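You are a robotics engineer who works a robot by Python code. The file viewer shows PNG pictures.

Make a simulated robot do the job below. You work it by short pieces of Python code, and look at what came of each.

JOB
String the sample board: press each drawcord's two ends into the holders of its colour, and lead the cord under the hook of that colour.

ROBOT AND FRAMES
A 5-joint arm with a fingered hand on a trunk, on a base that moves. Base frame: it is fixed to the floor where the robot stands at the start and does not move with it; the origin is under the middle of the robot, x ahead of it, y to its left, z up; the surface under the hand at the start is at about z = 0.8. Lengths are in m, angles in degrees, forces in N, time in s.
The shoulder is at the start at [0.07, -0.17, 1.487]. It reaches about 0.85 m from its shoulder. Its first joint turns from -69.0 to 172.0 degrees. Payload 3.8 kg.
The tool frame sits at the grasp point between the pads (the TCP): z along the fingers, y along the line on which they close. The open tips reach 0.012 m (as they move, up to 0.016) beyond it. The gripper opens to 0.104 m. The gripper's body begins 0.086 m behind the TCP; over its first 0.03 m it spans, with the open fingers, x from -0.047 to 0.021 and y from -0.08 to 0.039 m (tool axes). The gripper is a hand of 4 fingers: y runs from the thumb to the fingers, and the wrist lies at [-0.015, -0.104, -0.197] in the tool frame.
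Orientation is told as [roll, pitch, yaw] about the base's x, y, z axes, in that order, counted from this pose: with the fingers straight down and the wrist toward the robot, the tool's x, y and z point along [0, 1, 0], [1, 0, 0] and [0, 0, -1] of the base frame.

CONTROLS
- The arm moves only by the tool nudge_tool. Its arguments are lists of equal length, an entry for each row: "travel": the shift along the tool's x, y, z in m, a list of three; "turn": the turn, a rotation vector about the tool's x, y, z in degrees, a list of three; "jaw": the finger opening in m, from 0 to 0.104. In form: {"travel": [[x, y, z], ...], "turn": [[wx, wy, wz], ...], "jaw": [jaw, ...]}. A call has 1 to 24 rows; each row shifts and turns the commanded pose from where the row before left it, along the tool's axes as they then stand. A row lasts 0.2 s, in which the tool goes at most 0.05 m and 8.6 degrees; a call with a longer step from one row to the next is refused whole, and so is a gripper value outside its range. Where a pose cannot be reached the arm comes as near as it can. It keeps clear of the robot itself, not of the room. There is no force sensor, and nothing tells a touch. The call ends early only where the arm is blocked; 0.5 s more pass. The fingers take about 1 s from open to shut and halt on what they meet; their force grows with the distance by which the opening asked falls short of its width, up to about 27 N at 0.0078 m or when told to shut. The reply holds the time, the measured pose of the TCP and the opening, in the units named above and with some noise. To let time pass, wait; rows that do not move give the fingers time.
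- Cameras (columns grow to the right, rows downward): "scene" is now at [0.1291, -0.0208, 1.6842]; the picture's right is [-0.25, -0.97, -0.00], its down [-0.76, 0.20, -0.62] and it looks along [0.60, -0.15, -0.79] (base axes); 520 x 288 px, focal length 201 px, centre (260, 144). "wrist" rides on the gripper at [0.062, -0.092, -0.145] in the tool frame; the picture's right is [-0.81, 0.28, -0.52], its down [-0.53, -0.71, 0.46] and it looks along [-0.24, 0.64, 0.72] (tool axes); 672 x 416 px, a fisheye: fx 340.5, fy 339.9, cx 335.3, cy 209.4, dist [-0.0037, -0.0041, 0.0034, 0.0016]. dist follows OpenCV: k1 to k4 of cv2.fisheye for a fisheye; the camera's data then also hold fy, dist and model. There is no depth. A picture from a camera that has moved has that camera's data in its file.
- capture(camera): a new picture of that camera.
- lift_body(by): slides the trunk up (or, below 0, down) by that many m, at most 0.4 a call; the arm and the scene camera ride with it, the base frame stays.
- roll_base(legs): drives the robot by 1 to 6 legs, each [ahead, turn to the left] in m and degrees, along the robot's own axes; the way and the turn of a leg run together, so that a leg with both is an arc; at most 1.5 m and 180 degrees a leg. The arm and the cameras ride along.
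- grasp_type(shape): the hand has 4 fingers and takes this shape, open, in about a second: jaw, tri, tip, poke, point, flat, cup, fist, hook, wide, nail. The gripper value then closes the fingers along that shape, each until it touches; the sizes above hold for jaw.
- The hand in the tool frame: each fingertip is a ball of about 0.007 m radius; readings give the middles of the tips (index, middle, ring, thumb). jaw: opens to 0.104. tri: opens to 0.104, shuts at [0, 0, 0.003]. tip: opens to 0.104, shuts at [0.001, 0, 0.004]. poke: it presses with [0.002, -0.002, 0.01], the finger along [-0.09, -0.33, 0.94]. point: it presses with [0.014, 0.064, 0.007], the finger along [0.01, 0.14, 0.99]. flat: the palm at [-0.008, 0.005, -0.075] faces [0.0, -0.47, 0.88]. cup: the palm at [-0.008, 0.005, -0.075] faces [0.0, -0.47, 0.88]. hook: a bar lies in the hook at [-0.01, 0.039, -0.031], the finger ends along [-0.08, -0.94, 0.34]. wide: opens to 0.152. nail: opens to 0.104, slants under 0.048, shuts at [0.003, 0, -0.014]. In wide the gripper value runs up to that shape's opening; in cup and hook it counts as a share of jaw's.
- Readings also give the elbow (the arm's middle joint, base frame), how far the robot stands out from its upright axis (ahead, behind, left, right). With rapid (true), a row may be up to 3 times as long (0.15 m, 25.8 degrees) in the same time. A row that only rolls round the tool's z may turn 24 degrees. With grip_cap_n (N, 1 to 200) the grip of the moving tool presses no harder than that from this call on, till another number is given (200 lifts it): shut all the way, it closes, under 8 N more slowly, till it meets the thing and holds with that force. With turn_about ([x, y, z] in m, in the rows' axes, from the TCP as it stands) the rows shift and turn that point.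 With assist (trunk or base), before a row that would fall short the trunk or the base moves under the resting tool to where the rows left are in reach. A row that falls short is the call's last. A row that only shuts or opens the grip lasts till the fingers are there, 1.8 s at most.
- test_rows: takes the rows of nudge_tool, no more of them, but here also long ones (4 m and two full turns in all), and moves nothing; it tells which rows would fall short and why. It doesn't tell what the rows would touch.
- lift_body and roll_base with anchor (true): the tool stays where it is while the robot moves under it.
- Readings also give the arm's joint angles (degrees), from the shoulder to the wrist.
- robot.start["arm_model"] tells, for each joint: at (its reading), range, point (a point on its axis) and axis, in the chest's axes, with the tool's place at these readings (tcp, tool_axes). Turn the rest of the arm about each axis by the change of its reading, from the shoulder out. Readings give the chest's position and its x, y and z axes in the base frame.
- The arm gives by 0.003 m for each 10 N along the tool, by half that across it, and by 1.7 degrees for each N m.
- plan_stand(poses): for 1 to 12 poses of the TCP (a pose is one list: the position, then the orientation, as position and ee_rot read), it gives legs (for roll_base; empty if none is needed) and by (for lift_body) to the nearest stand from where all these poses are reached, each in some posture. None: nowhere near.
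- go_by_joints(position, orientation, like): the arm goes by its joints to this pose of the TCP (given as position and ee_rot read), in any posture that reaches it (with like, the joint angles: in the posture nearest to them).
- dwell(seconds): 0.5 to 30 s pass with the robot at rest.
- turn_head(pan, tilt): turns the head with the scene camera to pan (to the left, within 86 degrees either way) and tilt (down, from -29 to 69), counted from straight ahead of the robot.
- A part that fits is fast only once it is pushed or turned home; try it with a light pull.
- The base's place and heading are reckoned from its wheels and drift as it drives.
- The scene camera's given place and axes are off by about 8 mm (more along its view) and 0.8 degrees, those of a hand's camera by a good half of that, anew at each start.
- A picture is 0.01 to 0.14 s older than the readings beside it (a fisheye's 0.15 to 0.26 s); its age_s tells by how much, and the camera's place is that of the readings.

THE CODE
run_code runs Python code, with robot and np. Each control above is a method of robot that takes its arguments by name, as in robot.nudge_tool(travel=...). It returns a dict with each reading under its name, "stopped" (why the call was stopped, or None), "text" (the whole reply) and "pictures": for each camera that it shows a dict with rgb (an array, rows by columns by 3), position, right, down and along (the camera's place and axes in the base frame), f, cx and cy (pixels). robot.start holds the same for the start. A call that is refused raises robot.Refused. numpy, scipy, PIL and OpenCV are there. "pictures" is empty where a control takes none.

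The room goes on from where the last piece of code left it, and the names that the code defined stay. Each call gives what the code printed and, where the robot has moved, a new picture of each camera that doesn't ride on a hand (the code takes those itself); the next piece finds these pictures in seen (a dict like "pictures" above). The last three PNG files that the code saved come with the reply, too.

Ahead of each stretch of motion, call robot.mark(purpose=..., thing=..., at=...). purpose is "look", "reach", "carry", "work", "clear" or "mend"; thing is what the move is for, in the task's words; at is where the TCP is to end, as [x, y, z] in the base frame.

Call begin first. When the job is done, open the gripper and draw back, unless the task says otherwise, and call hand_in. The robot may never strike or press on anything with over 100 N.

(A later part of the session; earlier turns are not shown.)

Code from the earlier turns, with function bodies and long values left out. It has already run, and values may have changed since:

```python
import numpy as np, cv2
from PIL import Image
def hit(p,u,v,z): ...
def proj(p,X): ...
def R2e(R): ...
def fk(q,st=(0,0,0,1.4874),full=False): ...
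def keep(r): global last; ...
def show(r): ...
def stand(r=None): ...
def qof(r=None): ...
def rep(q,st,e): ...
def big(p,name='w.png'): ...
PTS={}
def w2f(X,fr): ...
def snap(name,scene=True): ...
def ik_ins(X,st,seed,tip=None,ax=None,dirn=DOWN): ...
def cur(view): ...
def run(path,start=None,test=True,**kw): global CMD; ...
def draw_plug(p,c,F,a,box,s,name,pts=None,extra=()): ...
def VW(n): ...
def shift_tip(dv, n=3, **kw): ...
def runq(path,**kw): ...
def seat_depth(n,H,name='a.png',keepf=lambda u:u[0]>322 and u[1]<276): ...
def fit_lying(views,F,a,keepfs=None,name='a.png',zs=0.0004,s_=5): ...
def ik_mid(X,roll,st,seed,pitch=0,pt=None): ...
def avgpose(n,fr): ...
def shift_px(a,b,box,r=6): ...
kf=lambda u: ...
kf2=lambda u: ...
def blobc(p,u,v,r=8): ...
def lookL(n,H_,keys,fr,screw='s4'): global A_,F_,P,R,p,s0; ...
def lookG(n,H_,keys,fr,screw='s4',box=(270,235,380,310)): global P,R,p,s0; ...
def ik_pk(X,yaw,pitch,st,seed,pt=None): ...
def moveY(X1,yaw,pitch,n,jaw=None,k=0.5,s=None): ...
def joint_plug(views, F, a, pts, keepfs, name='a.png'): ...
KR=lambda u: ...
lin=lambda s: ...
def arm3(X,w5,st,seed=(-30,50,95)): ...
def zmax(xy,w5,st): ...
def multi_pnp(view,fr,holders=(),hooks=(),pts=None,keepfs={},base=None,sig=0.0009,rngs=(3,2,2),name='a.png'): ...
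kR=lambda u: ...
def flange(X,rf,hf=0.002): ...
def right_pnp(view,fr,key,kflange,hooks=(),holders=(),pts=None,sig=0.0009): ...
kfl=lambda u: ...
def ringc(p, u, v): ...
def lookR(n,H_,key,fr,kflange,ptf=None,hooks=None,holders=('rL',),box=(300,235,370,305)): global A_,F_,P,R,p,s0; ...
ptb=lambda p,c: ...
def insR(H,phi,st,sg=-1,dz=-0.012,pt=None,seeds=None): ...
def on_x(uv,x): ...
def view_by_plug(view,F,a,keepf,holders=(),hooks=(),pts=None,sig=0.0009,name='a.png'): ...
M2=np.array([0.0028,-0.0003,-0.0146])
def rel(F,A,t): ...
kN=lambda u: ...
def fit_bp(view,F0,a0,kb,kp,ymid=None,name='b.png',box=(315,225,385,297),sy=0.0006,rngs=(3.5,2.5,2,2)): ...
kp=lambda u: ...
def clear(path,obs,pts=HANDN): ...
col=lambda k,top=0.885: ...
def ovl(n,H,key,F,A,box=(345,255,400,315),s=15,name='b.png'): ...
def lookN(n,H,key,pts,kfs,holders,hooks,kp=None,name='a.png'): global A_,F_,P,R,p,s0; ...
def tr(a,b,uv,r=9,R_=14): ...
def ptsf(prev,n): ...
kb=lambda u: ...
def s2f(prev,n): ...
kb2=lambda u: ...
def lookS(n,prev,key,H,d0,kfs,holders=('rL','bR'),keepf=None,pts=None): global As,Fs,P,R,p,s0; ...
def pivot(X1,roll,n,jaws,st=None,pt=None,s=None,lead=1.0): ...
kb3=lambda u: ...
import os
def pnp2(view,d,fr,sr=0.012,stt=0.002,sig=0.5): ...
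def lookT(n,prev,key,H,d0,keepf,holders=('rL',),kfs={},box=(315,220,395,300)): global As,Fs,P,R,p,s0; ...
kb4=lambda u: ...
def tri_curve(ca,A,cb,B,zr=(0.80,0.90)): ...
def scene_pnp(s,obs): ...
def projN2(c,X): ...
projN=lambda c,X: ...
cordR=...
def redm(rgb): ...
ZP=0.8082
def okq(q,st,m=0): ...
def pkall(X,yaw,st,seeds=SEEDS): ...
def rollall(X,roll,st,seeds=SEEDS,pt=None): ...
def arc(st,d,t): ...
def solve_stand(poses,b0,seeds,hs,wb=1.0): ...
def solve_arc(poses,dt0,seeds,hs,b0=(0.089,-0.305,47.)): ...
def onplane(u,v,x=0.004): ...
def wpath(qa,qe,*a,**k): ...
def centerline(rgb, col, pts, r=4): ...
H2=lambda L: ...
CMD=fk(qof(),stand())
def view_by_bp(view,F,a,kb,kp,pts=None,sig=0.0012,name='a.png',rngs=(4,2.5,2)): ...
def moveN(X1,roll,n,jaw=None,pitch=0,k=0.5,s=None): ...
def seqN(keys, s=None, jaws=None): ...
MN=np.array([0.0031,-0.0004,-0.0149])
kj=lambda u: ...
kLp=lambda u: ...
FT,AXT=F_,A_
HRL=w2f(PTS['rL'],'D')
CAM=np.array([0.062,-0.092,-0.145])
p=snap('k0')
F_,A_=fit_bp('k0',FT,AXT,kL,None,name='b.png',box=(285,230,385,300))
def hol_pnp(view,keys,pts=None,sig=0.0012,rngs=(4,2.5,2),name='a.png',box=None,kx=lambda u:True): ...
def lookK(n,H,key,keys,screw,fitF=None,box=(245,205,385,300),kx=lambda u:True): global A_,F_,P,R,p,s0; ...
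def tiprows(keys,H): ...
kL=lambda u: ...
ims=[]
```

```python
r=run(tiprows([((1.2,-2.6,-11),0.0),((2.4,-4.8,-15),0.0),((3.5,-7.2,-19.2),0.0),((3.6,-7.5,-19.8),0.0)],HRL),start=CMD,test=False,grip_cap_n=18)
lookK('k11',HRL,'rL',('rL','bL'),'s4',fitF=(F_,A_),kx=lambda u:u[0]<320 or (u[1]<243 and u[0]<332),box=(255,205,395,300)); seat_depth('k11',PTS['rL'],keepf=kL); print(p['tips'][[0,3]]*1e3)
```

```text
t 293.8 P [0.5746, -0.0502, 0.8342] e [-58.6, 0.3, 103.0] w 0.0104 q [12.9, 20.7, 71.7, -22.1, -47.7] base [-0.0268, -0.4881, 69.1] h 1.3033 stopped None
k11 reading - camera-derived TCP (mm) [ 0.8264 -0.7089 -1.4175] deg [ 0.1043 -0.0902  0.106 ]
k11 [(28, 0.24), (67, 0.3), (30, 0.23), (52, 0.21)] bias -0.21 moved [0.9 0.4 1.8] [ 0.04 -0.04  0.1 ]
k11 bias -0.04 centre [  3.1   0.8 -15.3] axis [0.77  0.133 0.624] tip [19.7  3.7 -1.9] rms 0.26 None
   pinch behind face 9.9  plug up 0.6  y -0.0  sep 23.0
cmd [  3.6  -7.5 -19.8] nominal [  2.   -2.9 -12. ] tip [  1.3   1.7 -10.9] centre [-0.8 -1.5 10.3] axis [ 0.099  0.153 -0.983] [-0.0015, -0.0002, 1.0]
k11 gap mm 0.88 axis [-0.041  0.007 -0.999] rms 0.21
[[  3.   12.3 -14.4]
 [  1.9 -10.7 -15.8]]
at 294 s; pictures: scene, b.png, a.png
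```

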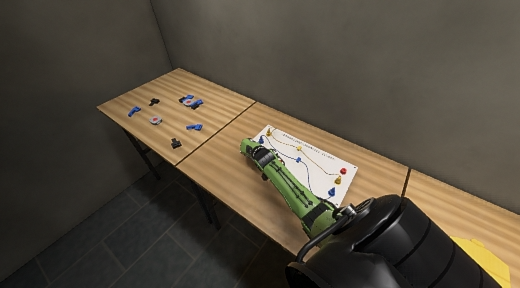

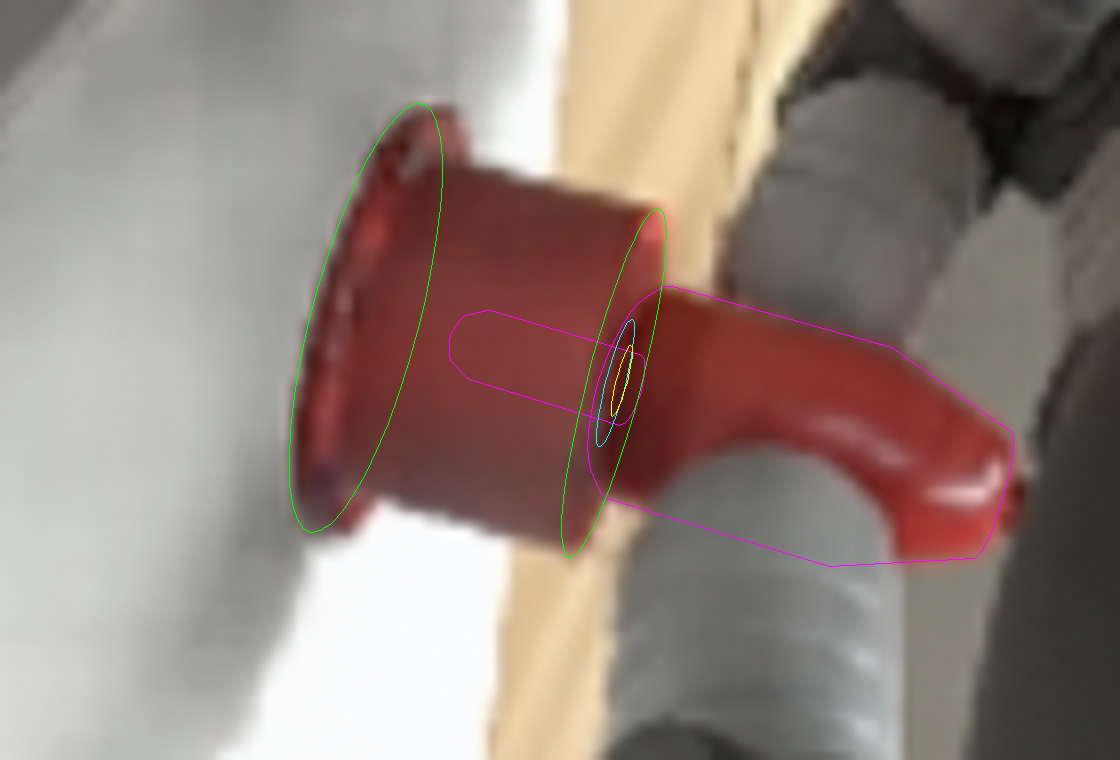

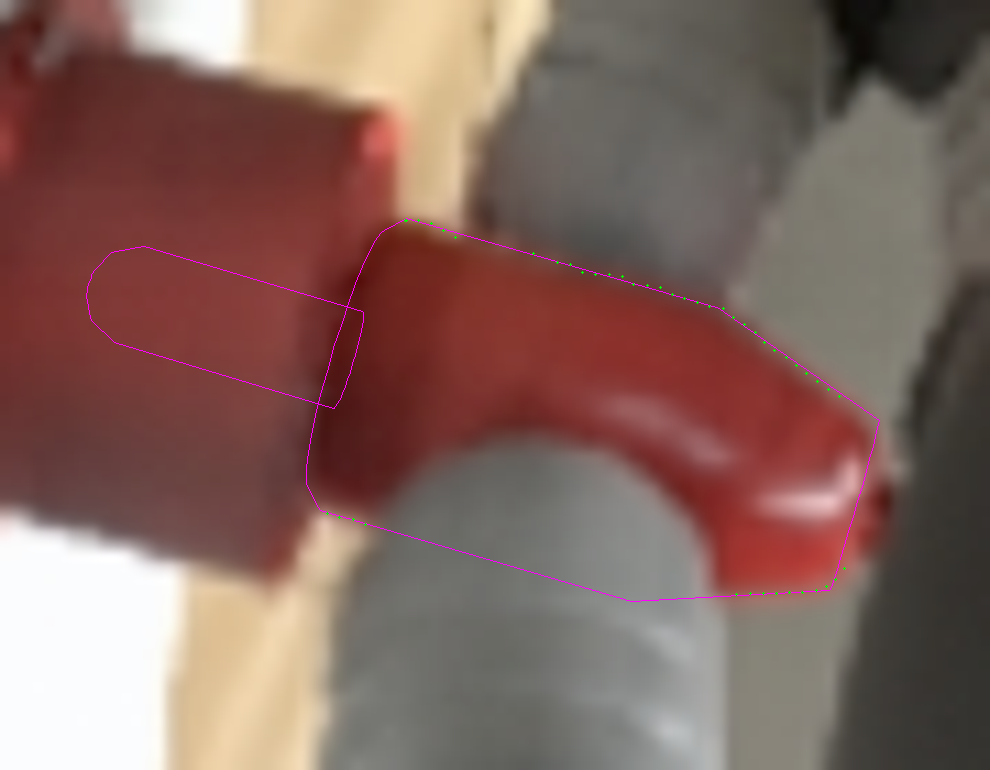

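```python
r=shift_tip(np.array([[0.0007,0.0011,0],[0.0014,0.0022,-0.0002],[0.0014,0.0022,-0.0002]]))
lookK('k12',HRL,'rL',('rL','bL'),'s4',fitF=(F_,A_),kx=lambda u:u[0]<320 or (u[1]<240 and u[0]<332),box=(255,205,395,300)); seat_depth('k12',PTS['rL'],keepf=kL); print(p['tips'][[0,3]]*1e3)
```

```text
t 294.5 P [0.5755, -0.0504, 0.8356] e [-58.5, 0.4, 102.9] w 0.0104 q [13.2, 20.6, 71.3, -22.1, -47.8] base [-0.0268, -0.4881, 69.0] h 1.3028 stopped None
k12 reading - camera-derived TCP (mm) [ 1.0348 -1.1665  0.2959] deg [ 0.0615 -0.0349  0.097 ]
k12 [(28, 0.23), (67, 0.32), (30, 0.23), (52, 0.22)] bias -0.22 moved [0.6 0.1 1.6] [ 0.03 -0.02  0.08]
k12 bias -0.07 centre [  2.8   1.2 -15.4] axis [0.779 0.131 0.613] tip [19.6  4.  -2.2] rms 0.27 None
   pinch behind face 9.9  plug up -0.1  y 0.1  sep 22.5
cmd [  5.   -5.3 -20. ] nominal [  2.6  -2.7 -12.3] tip [  1.7   2.2 -10.9] centre [-0.2 -0.9 10.3] axis [ 0.085  0.146 -0.986] [-0.0017, -0.0007, 1.0]
k12 gap mm 0.62 axis [-0.01   0.045 -0.999] rms 0.28
[[  3.   12.3 -14.4]
 [  2.1 -10.2 -17. ]]
at 295 s; pictures: scene, b.png, a.png
```

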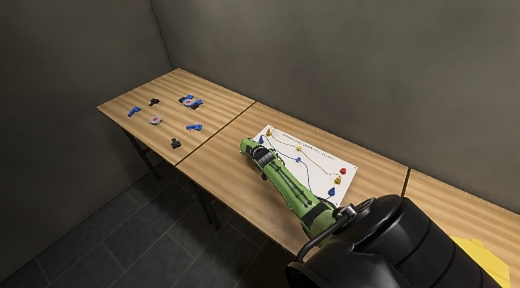

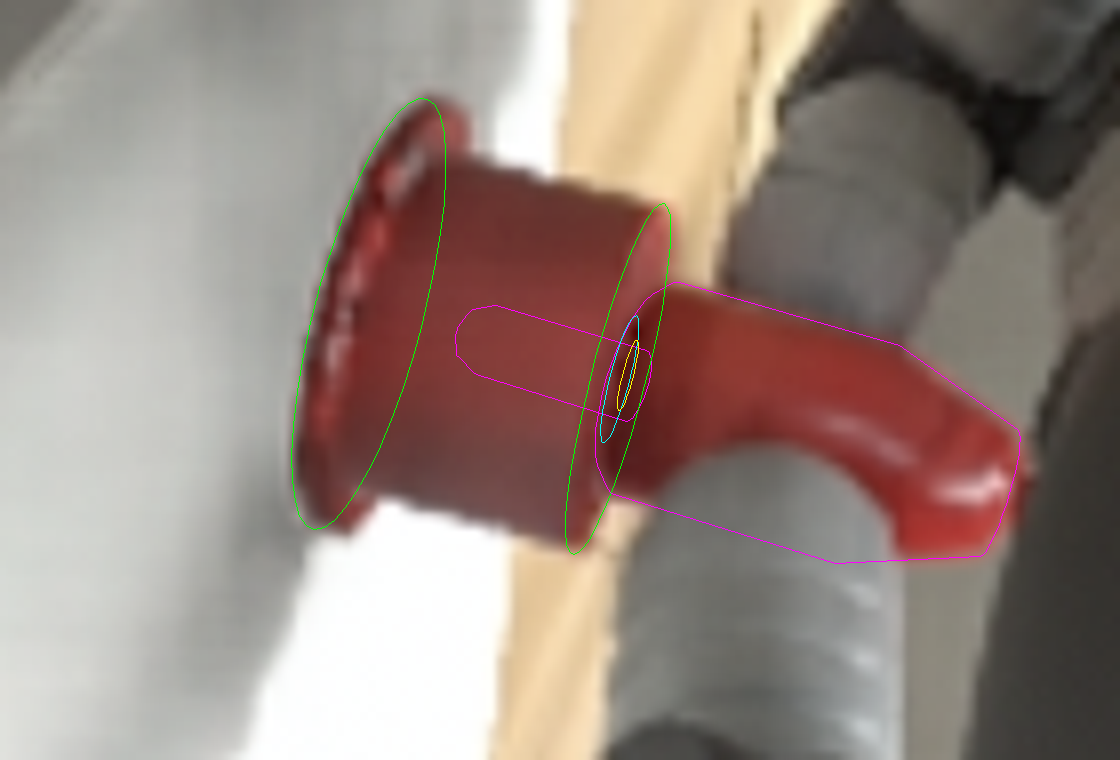

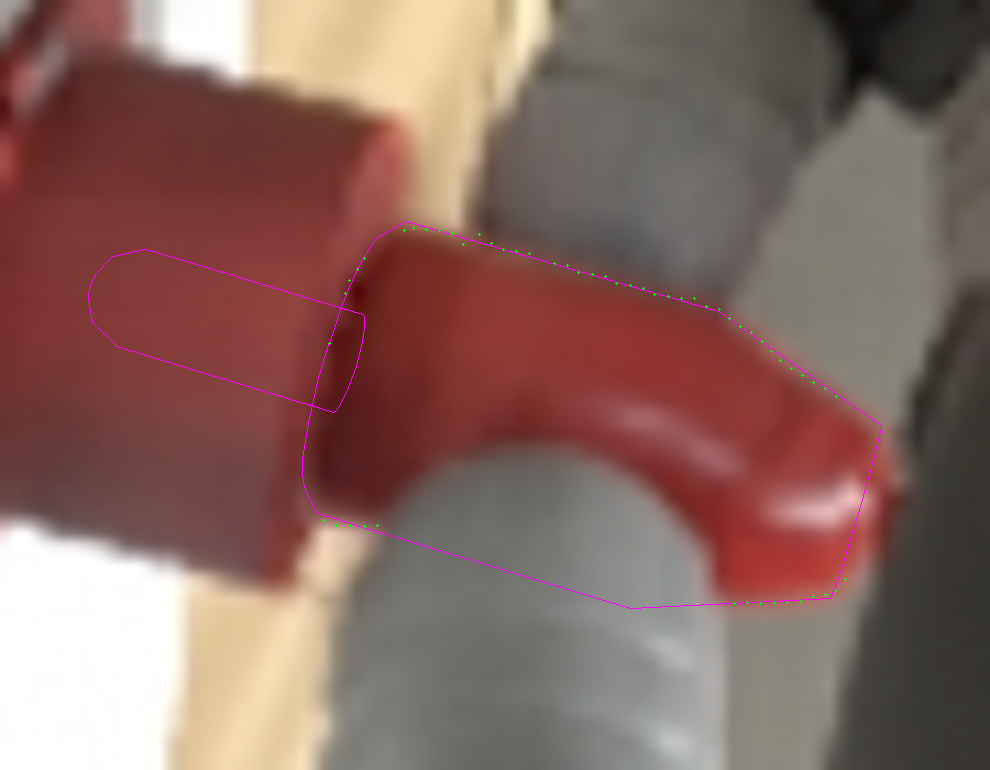

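```python
st=stand(); qa=qof()
rel_=tiprows([((4.6,-3.4,-19.5),0.0),((2.5,-1.2,-13),0.0),((2.2,-1.0,-11),0.022),((-6,0,-9),0.024),((-20,3,-6),0.024),((-34,6,2),0.024)],HRL)
q1=ik_ins(HRL+np.array([-34,6,2])*1e-3,st,qa,dirn=CMD[1]@AXT); print(rep(q1,st,0))
XRh=w2f([0.444,-0.540,0.862],'D')
for z in (0.862,0.84,0.8085):
    for ro in (-28,-32,-36):
        try: qq=ik_mid(np.r_[XRh[:2],z],ro,st,np.array([-43,45,116,-101,89.]),pt=M2); print(z,rep(qq,st,0))
        except AssertionError: print(z,ro,'none')
```

```text
q[ 11  18  79 -28 -50] e[-58   1 105] elbow[ 0.29 -0.44  0.99] wrist z 0.97 
0.862 q[-64  67 130 -90 104] e[-28   0  11] elbow[ 0.41 -0.69  1.22] wrist z 1.03 
0.862 q[-57  60 129 -96  94] e[-32   0   9] elbow[ 0.38 -0.71  1.19] wrist z 1.03 
0.862 q[ -51   55  127 -103   87] e[-36   0   5] elbow[ 0.36 -0.71  1.16] wrist z 1.02 
0.84 q[-55  56 125 -93  96] e[-28   0   4] elbow[ 0.37 -0.71  1.17] wrist z 1.01 
0.84 q[-50  52 123 -99  90] e[-32   0   2] elbow[ 0.35 -0.71  1.14] wrist z 1.00 
0.84 q[ -44   48  121 -105   85] e[-36   0  -2] elbow[ 0.34 -0.7   1.12] wrist z 1.00 
0.8085 q[-46  47 117 -96  93] e[-28   0  -6] elbow[ 0.33 -0.71  1.12] wrist z 0.98 
0.8085 q[ -42   44  115 -101   88] e[-32   0  -8] elbow[ 0.33 -0.7   1.1 ] wrist z 0.97 
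0.8085 q[ -37   42  112 -107   85] e[-36   0 -12] elbow[ 0.32 -0.68  1.08] wrist z 0.97
at 295 s; pictures: none, as the robot has not moved
```

```python
qe=ik_mid(np.r_[XRh[:2],0.843],-31,st,np.array([-50,52,123,-99,90.]),pt=M2); print(rep(qe,st,0))
for s_ in np.linspace(0,1,11):
    q=q1+(qe-q1)*s_; P_,R_=fk(q,st); print((P_+R_@M2).round(3),rep(q,st,0),(P_+R_@CAM).round(3))
```

```text
q[-52  54 124 -97  92] e[-31   0   3] elbow[ 0.36 -0.71  1.16] wrist z 1.01 
[ 0.526 -0.045  0.854] q[ 11  18  79 -28 -50] e[-58   1 105] elbow[ 0.29 -0.44  0.99] wrist z 0.97  [ 0.413 -0.17   0.875]
[ 0.525 -0.104  0.821] q[  5  22  84 -35 -36] e[-48   1  97] elbow[ 0.29 -0.48  0.99] wrist z 0.96  [ 0.4   -0.211  0.866]
[ 0.52  -0.164  0.797] q[ -2  25  88 -42 -22] e[-40   2  88] elbow[ 0.3  -0.51  1.  ] wrist z 0.95  [ 0.388 -0.248  0.864]
[ 0.513 -0.223  0.782] q[ -8  29  93 -49  -8] e[-33   5  78] elbow[ 0.3  -0.55  1.  ] wrist z 0.95  [ 0.377 -0.28   0.866]
[ 0.505 -0.279  0.774] q[-14  33  97 -56   7] e[-29   7  67] elbow[ 0.31 -0.59  1.02] wrist z 0.95  [ 0.368 -0.308  0.87 ]
[ 0.495 -0.332  0.772] q[-20  36 102 -63  21] e[-27  10  56] elbow[ 0.32 -0.62  1.04] wrist z 0.96  [ 0.36  -0.331  0.877]
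[ 0.484 -0.382  0.777] q[-27  40 106 -69  35] e[-26  11  44] elbow[ 0.32 -0.64  1.06] wrist z 0.97  [ 0.355 -0.353  0.884]
[ 0.473 -0.427  0.787] q[-33  43 111 -76  49] e[-28  11  33] elbow[ 0.33 -0.67  1.08] wrist z 0.97  [ 0.351 -0.372  0.892]
[ 0.463 -0.469  0.802] q[-39  47 115 -83  63] e[-29   9  22] elbow[ 0.34 -0.69  1.1 ] wrist z 0.98  [ 0.349 -0.391  0.901]
[ 0.453 -0.507  0.821] q[-46  50 120 -90  78] e[-30   5  12] elbow[ 0.35 -0.7   1.13] wrist z 1.00  [ 0.347 -0.41   0.911]
[ 0.444 -0.54   0.843] q[-52  54 124 -97  92] e[-31   0   3] elbow[ 0.36 -0.71  1.16] wrist z 1.01  [ 0.346 -0.428  0.924]
at 295 s; pictures: none, as the robot has not moved
```

```python
def trypath(qa,qe,Xs,fr5,fr6,**k):
    sch=[np.array([qa[3]+(qe[3]-qa[3])*a,qa[4]+(qe[4]-qa[4])*b]) for a,b in zip(fr5,fr6)]
    return wpath(qa,qe,Xs,stand(),sched=sch,**k)
cordL=np.array([[0.56,-0.051,0.86],[0.558,-0.065,0.872],[0.555,-0.085,0.868],[0.55,-0.105,0.85],[0.545,-0.125,0.825]])
try:
    path,qs=trypath(q1,qe,[np.array([0.50,-0.075,0.875]),np.array([0.46,-0.24,0.868]),np.array([0.435,-0.42,0.85])],(0.15,0.55,0.88),(0.05,0.35,0.72),v=0.036,w=7,ja=0.024,jb=0.021)
    cl=clear(path,[cordL,cordR])
    for (P_,R_,j),q,c_ in zip(path,qs,cl): print((P_+R_@M2).round(3),R2e(R_).round(),q.round(),c_.round(3),(P_+R_@CAM).round(3))
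except AssertionError as e: print(e)
```

```text
rows 18 worst mm 0.0 q min [-52.  18.  79. -97. -50.] max [ 11.  54. 130. -28.  92.]
[ 0.508 -0.055  0.868] [-57.   0. 105.] [  8.  19.  87. -32. -48.] [0.868 0.046 0.299] [ 0.395 -0.181  0.89 ]
[ 0.49  -0.075  0.88 ] [-55.  -1. 104.] [  4.  20.  95. -37. -44.] [0.88  0.062 0.288] [ 0.376 -0.198  0.905]
[ 0.476 -0.102  0.886] [-51.  -2. 102.] [ -1.  21. 102. -43. -38.] [0.886 0.08  0.273] [ 0.359 -0.221  0.92 ]
[ 0.466 -0.135  0.887] [-46.  -2.  97.] [ -5.  24. 109. -49. -29.] [0.887 0.094 0.254] [ 0.344 -0.244  0.933]
[ 0.46  -0.169  0.885] [-41.  -1.  92.] [ -9.  28. 113. -55. -20.] [0.884 0.108 0.229] [ 0.333 -0.266  0.943]
[ 0.455 -0.204  0.882] [-36.   0.  86.] [-13.  31. 117. -61. -10.] [0.881 0.124 0.205] [ 0.324 -0.285  0.952]
[ 0.45  -0.24   0.879] [-33.   2.  79.] [-17.  34. 121. -66.  -0.] [0.877 0.142 0.177] [ 0.315 -0.304  0.96 ]
[ 0.444 -0.276  0.875] [-30.   4.  72.] [-21.  38. 124. -71.  10.] [0.874 0.163 0.151] [ 0.307 -0.321  0.965]
[ 0.439 -0.309  0.872] [-28.   6.  64.] [-25.  41. 127. -76.  20.] [0.87  0.187 0.13 ] [ 0.301 -0.333  0.969]
[ 0.435 -0.341  0.869] [-27.   8.  56.] [-29.  43. 128. -81.  30.] [0.867 0.209 0.11 ] [ 0.298 -0.344  0.97 ]
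[ 0.432 -0.371  0.866] [-27.   9.  49.] [-33.  46. 129. -85.  39.] [0.864 0.233 0.089] [ 0.298 -0.354  0.969]
[ 0.431 -0.401  0.863] [-27.   9.  41.] [-37.  48. 130. -88.  49.] [0.86  0.255 0.068] [ 0.3   -0.365  0.965]
[ 0.431 -0.431  0.859] [-28.   9.  33.] [-40.  50. 130. -90.  58.] [0.856 0.276 0.047] [ 0.304 -0.377  0.959]
[ 0.432 -0.458  0.855] [-29.   8.  26.] [-44.  52. 129. -92.  66.] [0.853 0.297 0.03 ] [ 0.311 -0.388  0.952]
[ 0.435 -0.483  0.852] [-30.   6.  19.] [-46.  53. 128. -94.  74.] [0.85  0.316 0.03 ] [ 0.319 -0.399  0.945]
[ 0.438 -0.504  0.849] [-31.   4.  13.] [-49.  53. 127. -95.  81.] [0.847 0.335 0.042] [ 0.328 -0.409  0.937]
[ 0.441 -0.524  0.846] [-31.   2.   8.] [-50.  54. 126. -96.  87.] [0.845 0.352 0.053] [ 0.337 -0.419  0.93 ]
[ 0.444 -0.54   0.843] [-31.   0.   3.] [-52.  54. 124. -97.  92.] [0.842 0.368 0.062] [ 0.346 -0.428  0.924]
at 295 s; pictures: none, as the robot has not moved
```

```python
robot.mark(purpose='clear',thing='red drawcord, left end',at=[round(float(x),3) for x in rel_[-1][0]])
r=run(rel_,start=CMD,test=False); JAW=0.024
p=snap('k13'); avgpose('k13','D'); big(p,'w.png'); hol_pnp('k13',('rL','bL'),{'s4':blobc(p,*proj(VW('k13'),PTS['s4']),10)})
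u0,v0=proj(VW('k13'),PTS['rL']); seat_depth('k13',PTS['rL'],keepf=lambda u:u[0]>u0+5 and u[0]<u0+36)
```

```text
t 296.1 P [0.538, -0.0409, 0.8502] e [-58.0, 1.1, 105.1] w 0.0242 q [10.7, 18.3, 80.1, -28.5, -50.2] base [-0.0268, -0.4881, 69.1] h 1.3027 stopped None
k13 reading - camera-derived TCP (mm) [-0.9116 -0.4884 -0.2525] deg [-0.1031 -0.0488 -0.1432]
k13 [(43, 0.24), (60, 0.23), (34, 0.15), (44, 0.39)] bias -0.19 moved [ 1.6 -1.  -1.4] [-0.05 -0.02  0.04]
k13 gap mm -4.65 axis [ 0.008 -0.012 -1.   ] rms 0.66
at 296 s; pictures: scene, w.png, a.png
```

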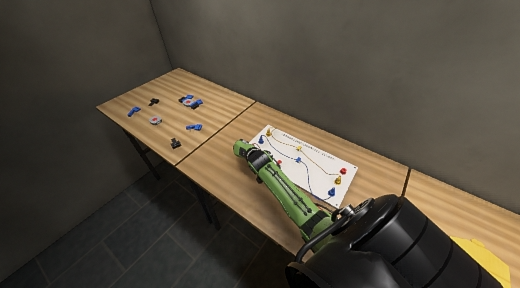

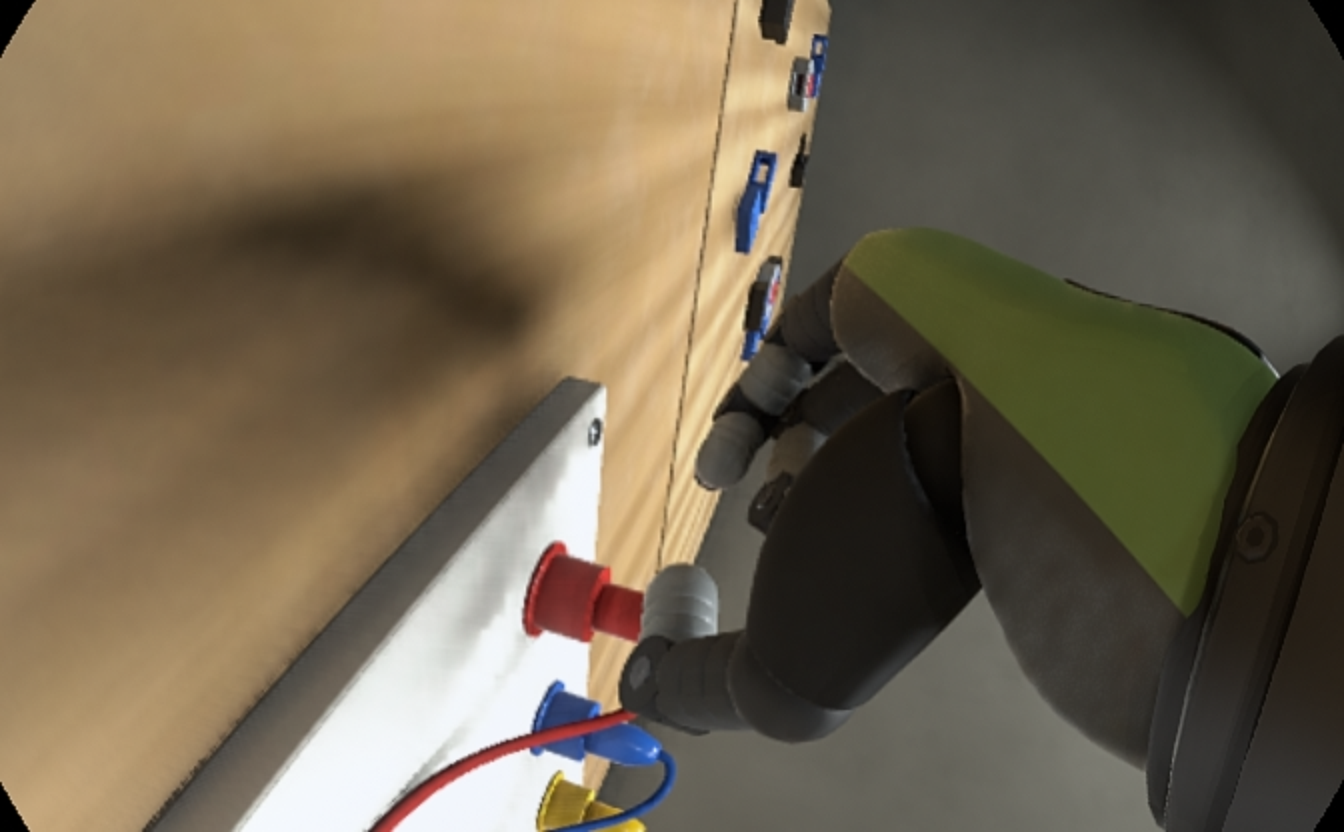

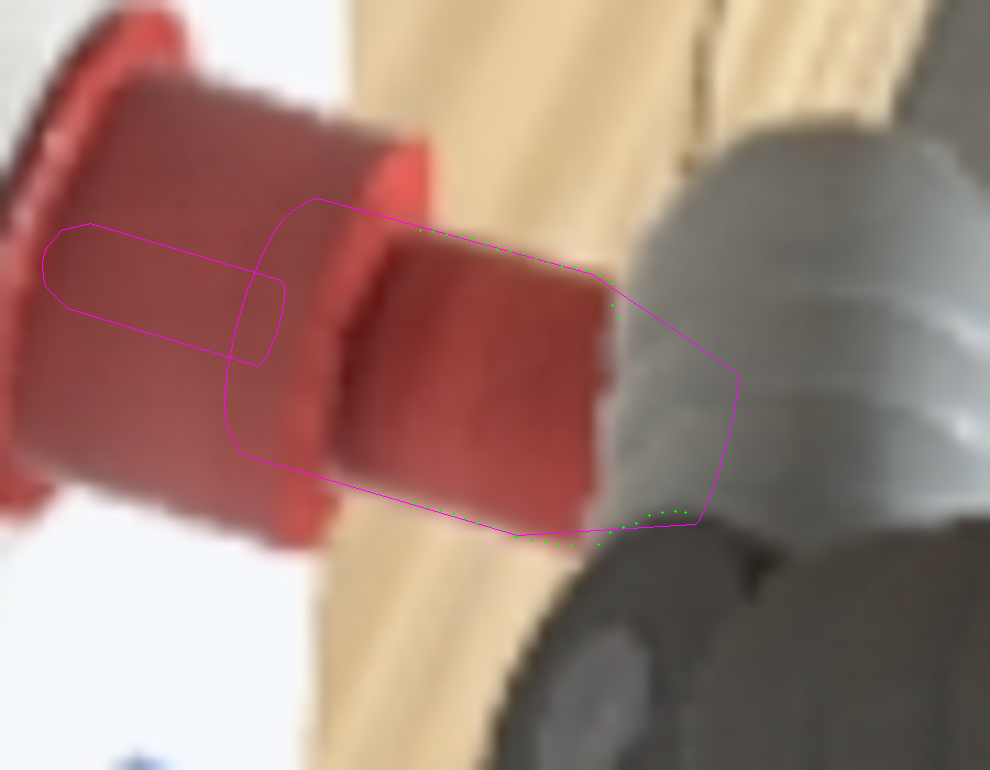

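```python
qa=qof(); path,qs=trypath(qa,qe,[np.array([0.50,-0.075,0.875]),np.array([0.46,-0.24,0.868]),np.array([0.433,-0.42,0.852])],(0.15,0.55,0.88),(0.05,0.35,0.72),v=0.036,w=7,ja=0.024,jb=0.021)
robot.mark(purpose='reach',thing='red drawcord, right end',at=[0.444,-0.548,0.797])
r=runq(path); JAW=0.021
p=snap('m0'); avgpose('m0','D'); big(p,'w.png'); c=VW('m0'); print({k:proj(c,PTS[k]).round(1).tolist() for k in ('s2','s3','rR','c3')})
```

```text
rows 18 worst mm 0.0 q min [-52.  18.  80. -97. -50.] max [ 11.  54. 131. -28.  92.]
t 300.7 P [0.4472, -0.5492, 0.8311] e [-31.0, 0.1, 3.1] w 0.0223 q [-51.5, 53.5, 124.6, -97.5, 91.5] base [-0.0268, -0.4881, 69.1] h 1.3027 stopped None
m0 reading - camera-derived TCP (mm) [ 0.1021  0.6889 -0.7911] deg [ 0.0967 -0.0791 -0.001 ]
{'s2': [370.3, 24.3], 's3': [268.4, 89.2], 'rR': [356.5, -6.9], 'c3': [265.4, 116.6]}
at 301 s; pictures: scene, w.png
```

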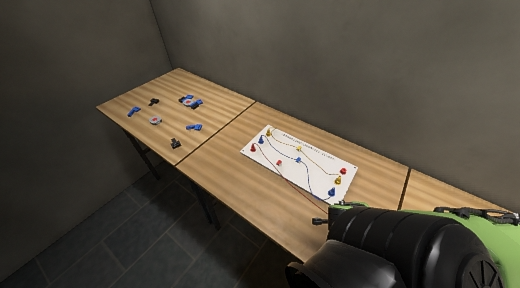

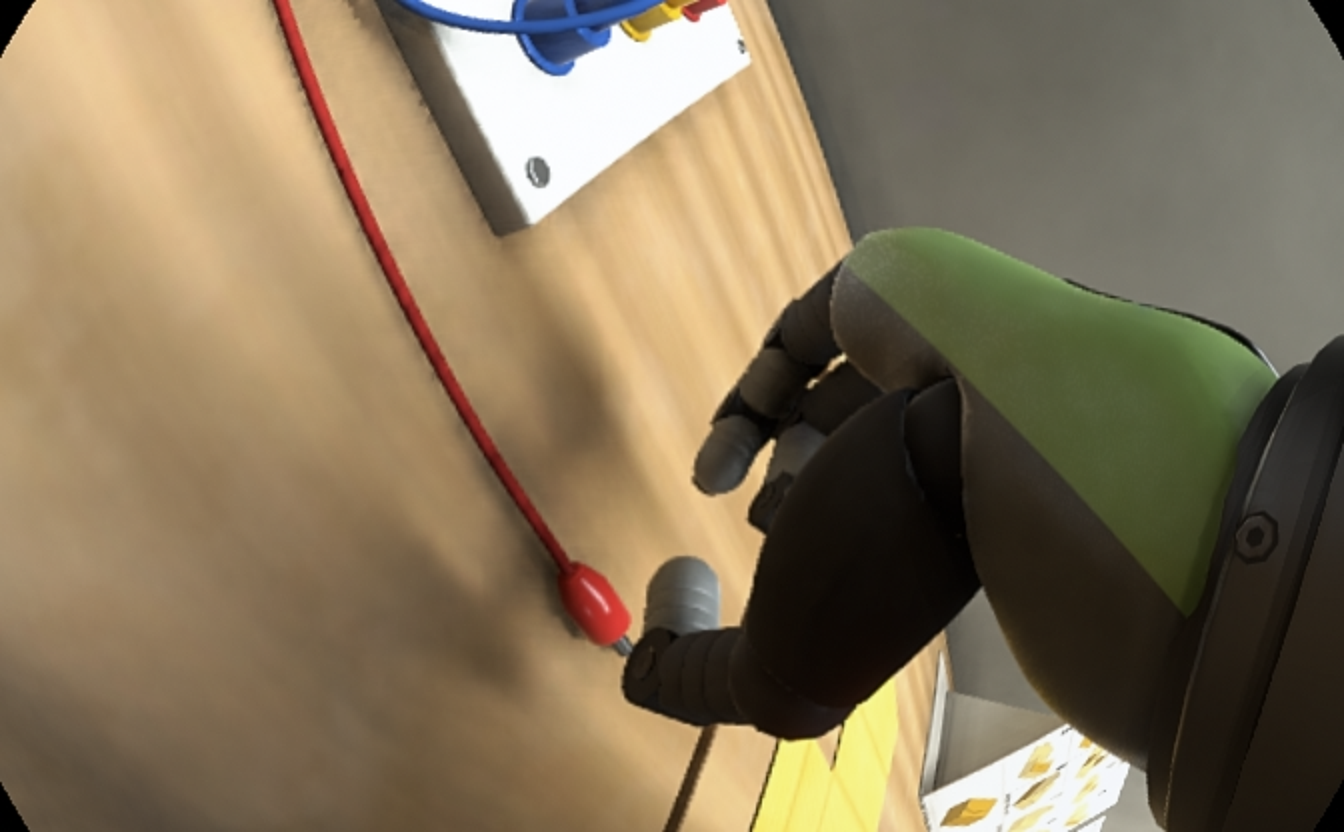

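```python
pnp2('m0',{'s3':blobc(p,268.7,85.6,10),'s2':blobc(p,370.5,23,5)},'D',sr=0.002,stt=0.0012); c=VW('m0')
A1=hit(c,313.5,326,ZP); A2=hit(c,285,285.5,ZP); a_=(A1-A2)/np.linalg.norm(A1-A2)
F5,a5=fit_lying(['m0'],A2+a_*0.0232,a_,{'m0':lambda u:not(u[0]<287 and u[1]<286) and not (u[0]>305 and u[1]>316)},name='a.png',s_=10)
s0=cur('m0'); P,R=s0; F5d=w2f(F5,'D'); print((P+R@M2-CMD[0]-CMD[1]@M2)*1e3,(F5d-a5*0.0095).round(4))
st=stand(); q=qof()
for ro in (-28,-30,-32):
    qq=ik_mid(F5d-a5*0.0095,ro,st,q,-1.5,pt=MN); print(rep(qq,st,0))
```

```text
m0 rms px 0.17 shift mm [-0.6 -1.5 -0.6] deg [-0.01  0.04  0.01]
front [ 0.4294 -0.5655  0.8082] heading -94.8 rms [np.float64(0.19)]
[-1.5499 -1.241  -0.8741] [ 0.4305 -0.5561  0.8082]
q[ -47   45  118 -100   98] e[-28  -1 -13] elbow[ 0.32 -0.71  1.12] wrist z 0.97 
q[ -45   44  117 -102   96] e[-30  -1 -13] elbow[ 0.32 -0.71  1.11] wrist z 0.97 
q[ -43   43  116 -105   94] e[-32  -2 -14] elbow[ 0.32 -0.7   1.1 ] wrist z 0.97
at 301 s; pictures: a.png
```

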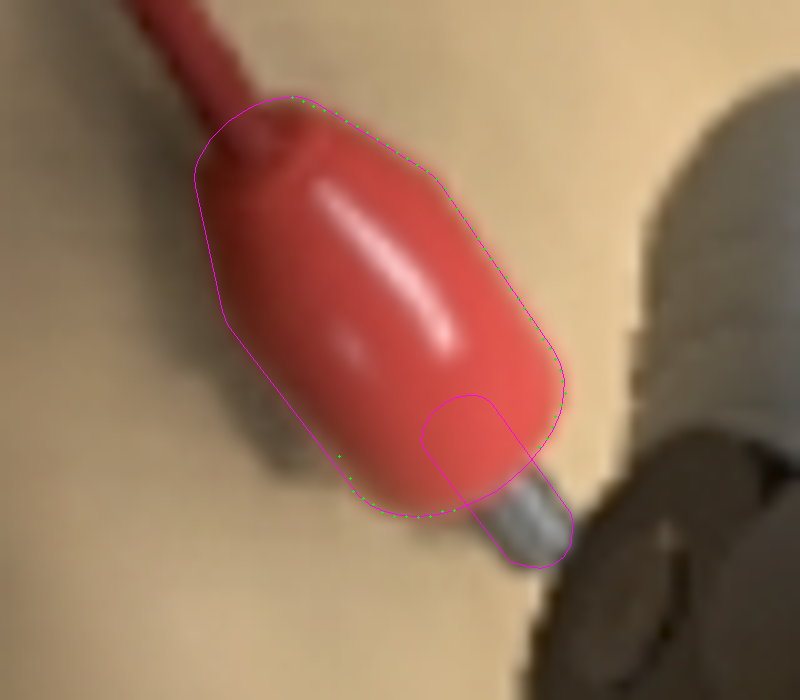

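```python
Xg=F5d-a5*0.0095
for dh in (0.02,0.025,0.03):
    s_=st[:3]+(st[3]-dh,); print(dh,rep(ik_mid(Xg,-31,s_,q,-2,pt=MN),s_,0))
dh=0.026; s_=st[:3]+(st[3]-dh,); qq=ik_mid(Xg+[0,0,0.009],-31,s_,q,-2,pt=MN); Pq,Rq=fk(qq,st); print(rep(qq,st,0),Pq+Rq@M2)
r=run(seqN([(Pq+Rq@M2,-31,-2,3)],s=s0),start=s0,test=False); off=CMD[0]-fk(qof(),stand())[0]; h0_=stand()[3]
r=keep(robot.lift_body(by=-dh)); show(r); CMD=(CMD[0]-[0,0,dh],CMD[1])
p=snap('m1'); avgpose('m1','D'); big(p,'w.png'); c=VW('m1'); draw_plug(p,c,F5,a5,(285,225,385,310),10,'a.png'); print(proj(c,PTS['s3']),proj(c,PTS['s2']))
```

```text
0.02 q[ -48   47  121 -104   95] e[-31  -2 -10] elbow[ 0.33 -0.71  1.1 ] wrist z 0.97 
0.025 q[ -49   48  123 -104   96] e[-31  -2  -8] elbow[ 0.34 -0.71  1.11] wrist z 0.97 
0.03 q[ -50   49  124 -103   96] e[-31  -2  -7] elbow[ 0.34 -0.72  1.11] wrist z 0.97 
q[ -51   50  125 -103   96] e[-31  -2  -5] elbow[ 0.35 -0.72  1.14] wrist z 1.01  [ 0.4306 -0.5566  0.8431]
q[ -51   50  125 -103   96] e[-31  -2  -5] elbow[ 0.35 -0.72  1.14] wrist z 1.01  rows 3
t 301.6 P [0.4319, -0.564, 0.8317] e [-30.7, -2.0, -5.2] w 0.0223 q [-51.1, 50.4, 125.2, -102.8, 96.5] base [-0.0268, -0.4881, 69.1] h 1.3027 stopped None
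t 302.6 P [0.429, -0.5643, 0.8059] e [-30.9, -2.0, -5.1] w 0.0223 q [-51.1, 50.4, 125.4, -103.1, 96.4] base [-0.0268, -0.4881, 69.1] h 1.2758 stopped None
m1 reading - camera-derived TCP (mm) [-0.3993 -1.1863  1.0341] deg [-0.1686 -0.0539 -0.1271]
[287.3664  31.0529] [364.9381 -26.141 ]
at 303 s; pictures: scene, w.png, a.png
```

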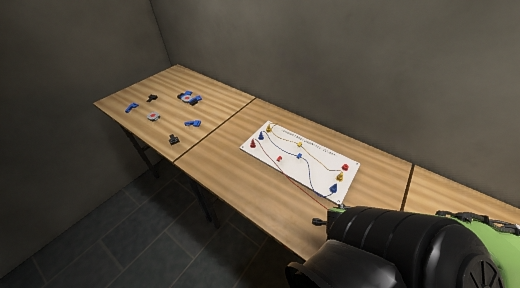

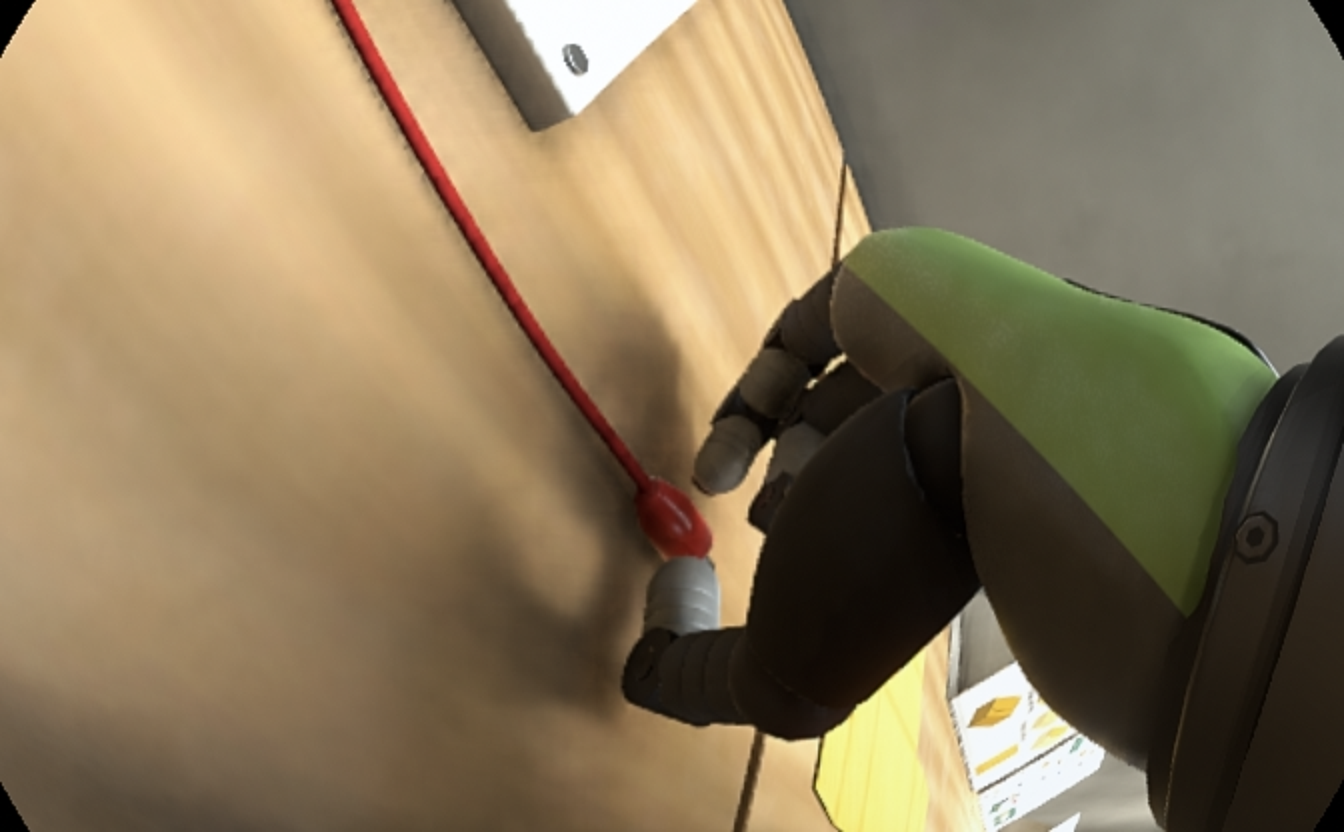

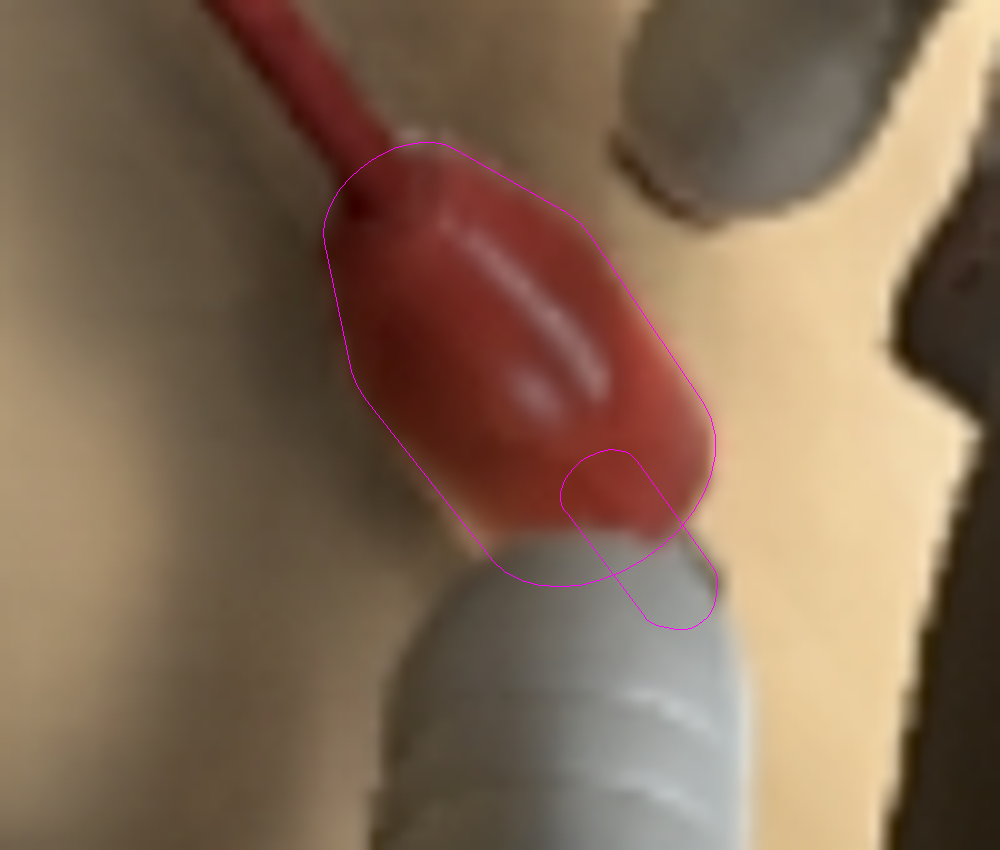

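```python
km=lambda u:u[1]<277 and not(u[0]<326 and u[1]<246)
view_by_bp('m1',F5,a5,km,None,{'s3':blobc(p,287.3,29.3,10)}); s0=cur('m1'); P,R=s0
def tipsrel(F,a,P,R,t):
    T=P+t[[0,3]]@R.T-F; print('behind face',(-T@a*1e3).round(1),'lateral',(T@np.cross(a,[0,0,1])*1e3).round(1),'z',(T[:,2]*1e3).round(1)); return T
T=tipsrel(F5d,a5,P,R,p['tips']); MR=np.array([0.0029,-0.0005,-0.0149])
d=(F5d-a5*0.0105+[0,0,-0.0002])-(P+R@MR); print(d*1e3)
path=seqN([(P+R@M2+d*[1,1,0.45],-31,-2,1),(P+R@M2+d,-31,-2,2)],s=s0,jaws=[0.019])
r=run(path,start=s0,test=False); JAW=0.019
p=snap('m2'); avgpose('m2','D'); view_by_bp('m2',F5,a5,lambda u:u[1]<274 and not(u[0]<336 and u[1]<244) and not (u[0]>346 and u[1]<251),None,{'s3':blobc(p,*proj(VW('m2'),PTS['s3']),10)} if proj(VW('m2'),PTS['s3'])[1]>12 else None,name='b.png'); s0=cur('m2'); P,R=s0; T=tipsrel(F5d,a5,P,R,p['tips']); print((P-CMD[0])*1e3,last['chest axes'][2])
```

```text
m1 [(68, np.float64(0.29))] moved [ 0.9 -1.  -0.7] [-0.07  0.03  0.04]
behind face [8.9 9.1] lateral [-17.4  18.8] z [8.3 8.3]
[ 0.4794  0.0722 -8.5302]
q[ -49   49  123 -103   96] e[-31  -2  -7] elbow[ 0.34 -0.71  1.11] wrist z 0.97  rows 3
t 303.4 P [0.4301, -0.5642, 0.7975] e [-31.0, -2.1, -7.4] w 0.0201 q [-49.0, 48.4, 123.1, -103.5, 95.6] base [-0.0268, -0.4881, 69.1] h 1.2759 stopped None
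m2 reading - camera-derived TCP (mm) [ 1.2129  1.5038 -0.8519] deg [ 0.0377 -0.2018  0.0308]
m2 [(53, np.float64(0.49))] moved [ 0.3 -1.   0.8] [-0.32  0.02  0.09]
behind face [6.5 9.8] lateral [-18.  17.] z [1.5 2.3]
[-0.2503 -0.9519  2.4551] [0.0, -0.0002, 1.0]
at 303 s; pictures: scene, a.png, b.png
```

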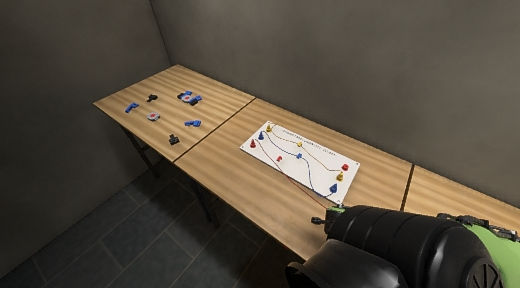

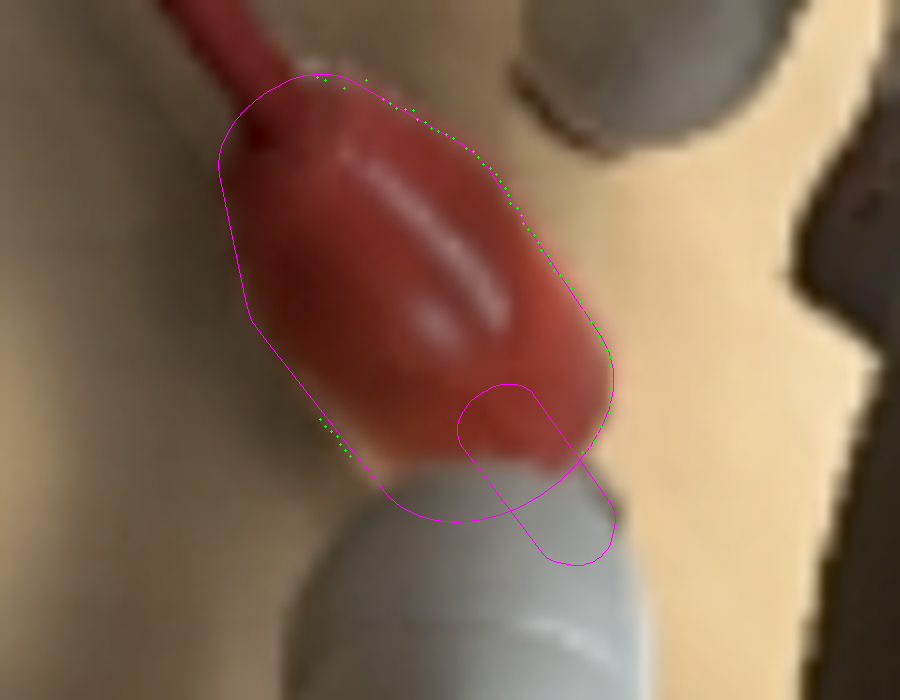

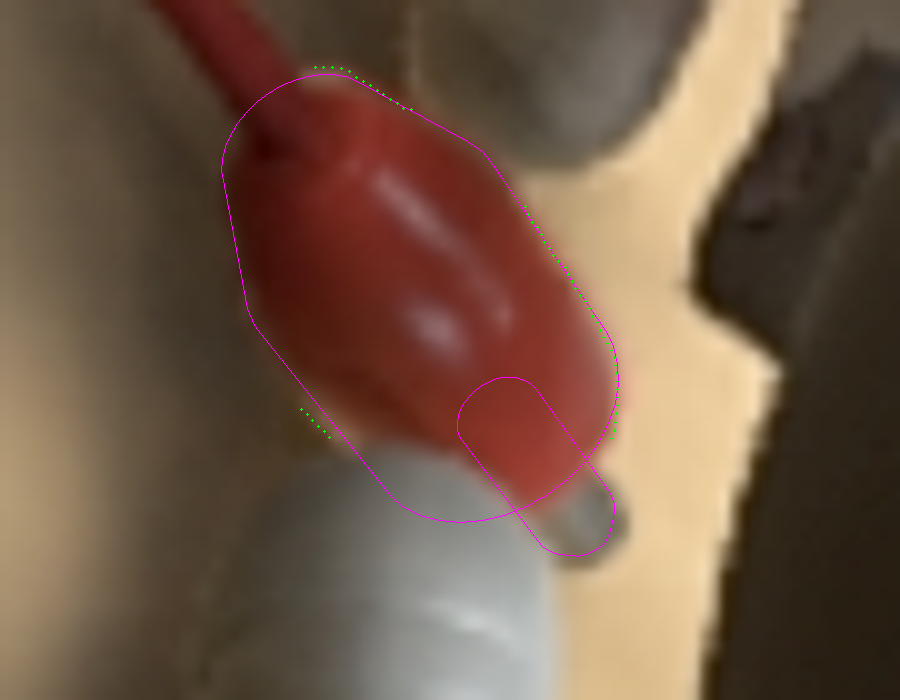

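```python
Xc=CMD[0]+CMD[1]@M2; e=R2e(CMD[1]); Xt=Xc-a5*0.0012+[0,0,-0.0008]
r=run(seqN([(Xt,e[0],e[1],1),(Xt,e[0],e[1],1)],jaws=[0.016,0.0]),start=CMD,test=False,grip_cap_n=8); JAW=0.0
p=snap('m3',scene=False); avgpose('m3','D'); P,R=cur('m3'); F0=R.T@(F5d-P); a0=R.T@a5; UP=R.T@[0,0,1.]
kb=lambda u:not(u[1]>262 and 334<u[0]<363) and not(u[0]<336 and u[1]<246) and not (u[1]>276)
kp=lambda u:u[1]>279 and u[0]>362
F_,A_=fit_bp('m3',F0,a0,kb,kp,name='a.png'); rel(F_,A_,p['tips']); print(F0*1e3,a0)
robot.mark(purpose='carry',thing='red drawcord, right end',at=[round(float(x),3) for x in w2f(PTS['rR'],'D')+[0,0.012,0.018]])
r=run(seqN([(Xt+[0.003,0.004,0.018],e[0],e[1],3)]),start=CMD,test=False)
p=snap('m4'); avgpose('m4','D'); F_,A_=fit_bp('m4',F_,A_,kb,kp,name='b.png'); rel(F_,A_,p['tips'])
```

```text
q[ -49   48  123 -103   95] e[-31  -2  -8] elbow[ 0.34 -0.71  1.1 ] wrist z 0.97  rows 2
t 304.3 P [0.4296, -0.563, 0.7963] e [-30.9, -1.9, -7.9] w 0.0136 q [-48.3, 48.0, 122.8, -103.9, 95.4] base [-0.0268, -0.4881, 69.1] h 1.2759 stopped None
m3 reading - camera-derived TCP (mm) [-0.7045  0.5154  0.8855] deg [-0.0796  0.0973 -0.0314]
m3 bias -0.15 centre [  1.4  -0.2 -14.1] axis [-0.873 -0.008  0.487] tip [-17.4  -0.4  -3.6] rms 0.49 0.58
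   pinch behind face 11.0  plug up -0.6  y 0.0  sep 24.7
[-8.1625  0.6215 -9.0993] [-0.8567  0.0538  0.513 ]
q[ -53   53  127 -102   96] e[-31  -2  -2] elbow[ 0.36 -0.71  1.13] wrist z 0.99  rows 3
t 305.3 P [0.4322, -0.5601, 0.8137] e [-30.8, -1.9, -1.9] w 0.0109 q [-52.5, 52.8, 127.0, -102.4, 96.2] base [-0.0268, -0.4881, 69.1] h 1.2759 stopped None
m4 reading - camera-derived TCP (mm) [-2.0783  0.0618 -1.4186] deg [ 0.0487 -0.0298 -0.0069]
m4 bias 0.04 centre [  1.7  -1.  -12.5] axis [-0.873 -0.006  0.488] tip [-17.1  -1.1  -2. ] rms 0.37 0.28
   pinch behind face 11.9  plug up -1.0  y 0.1  sep 26.4
at 305 s; pictures: scene, a.png, b.png
```

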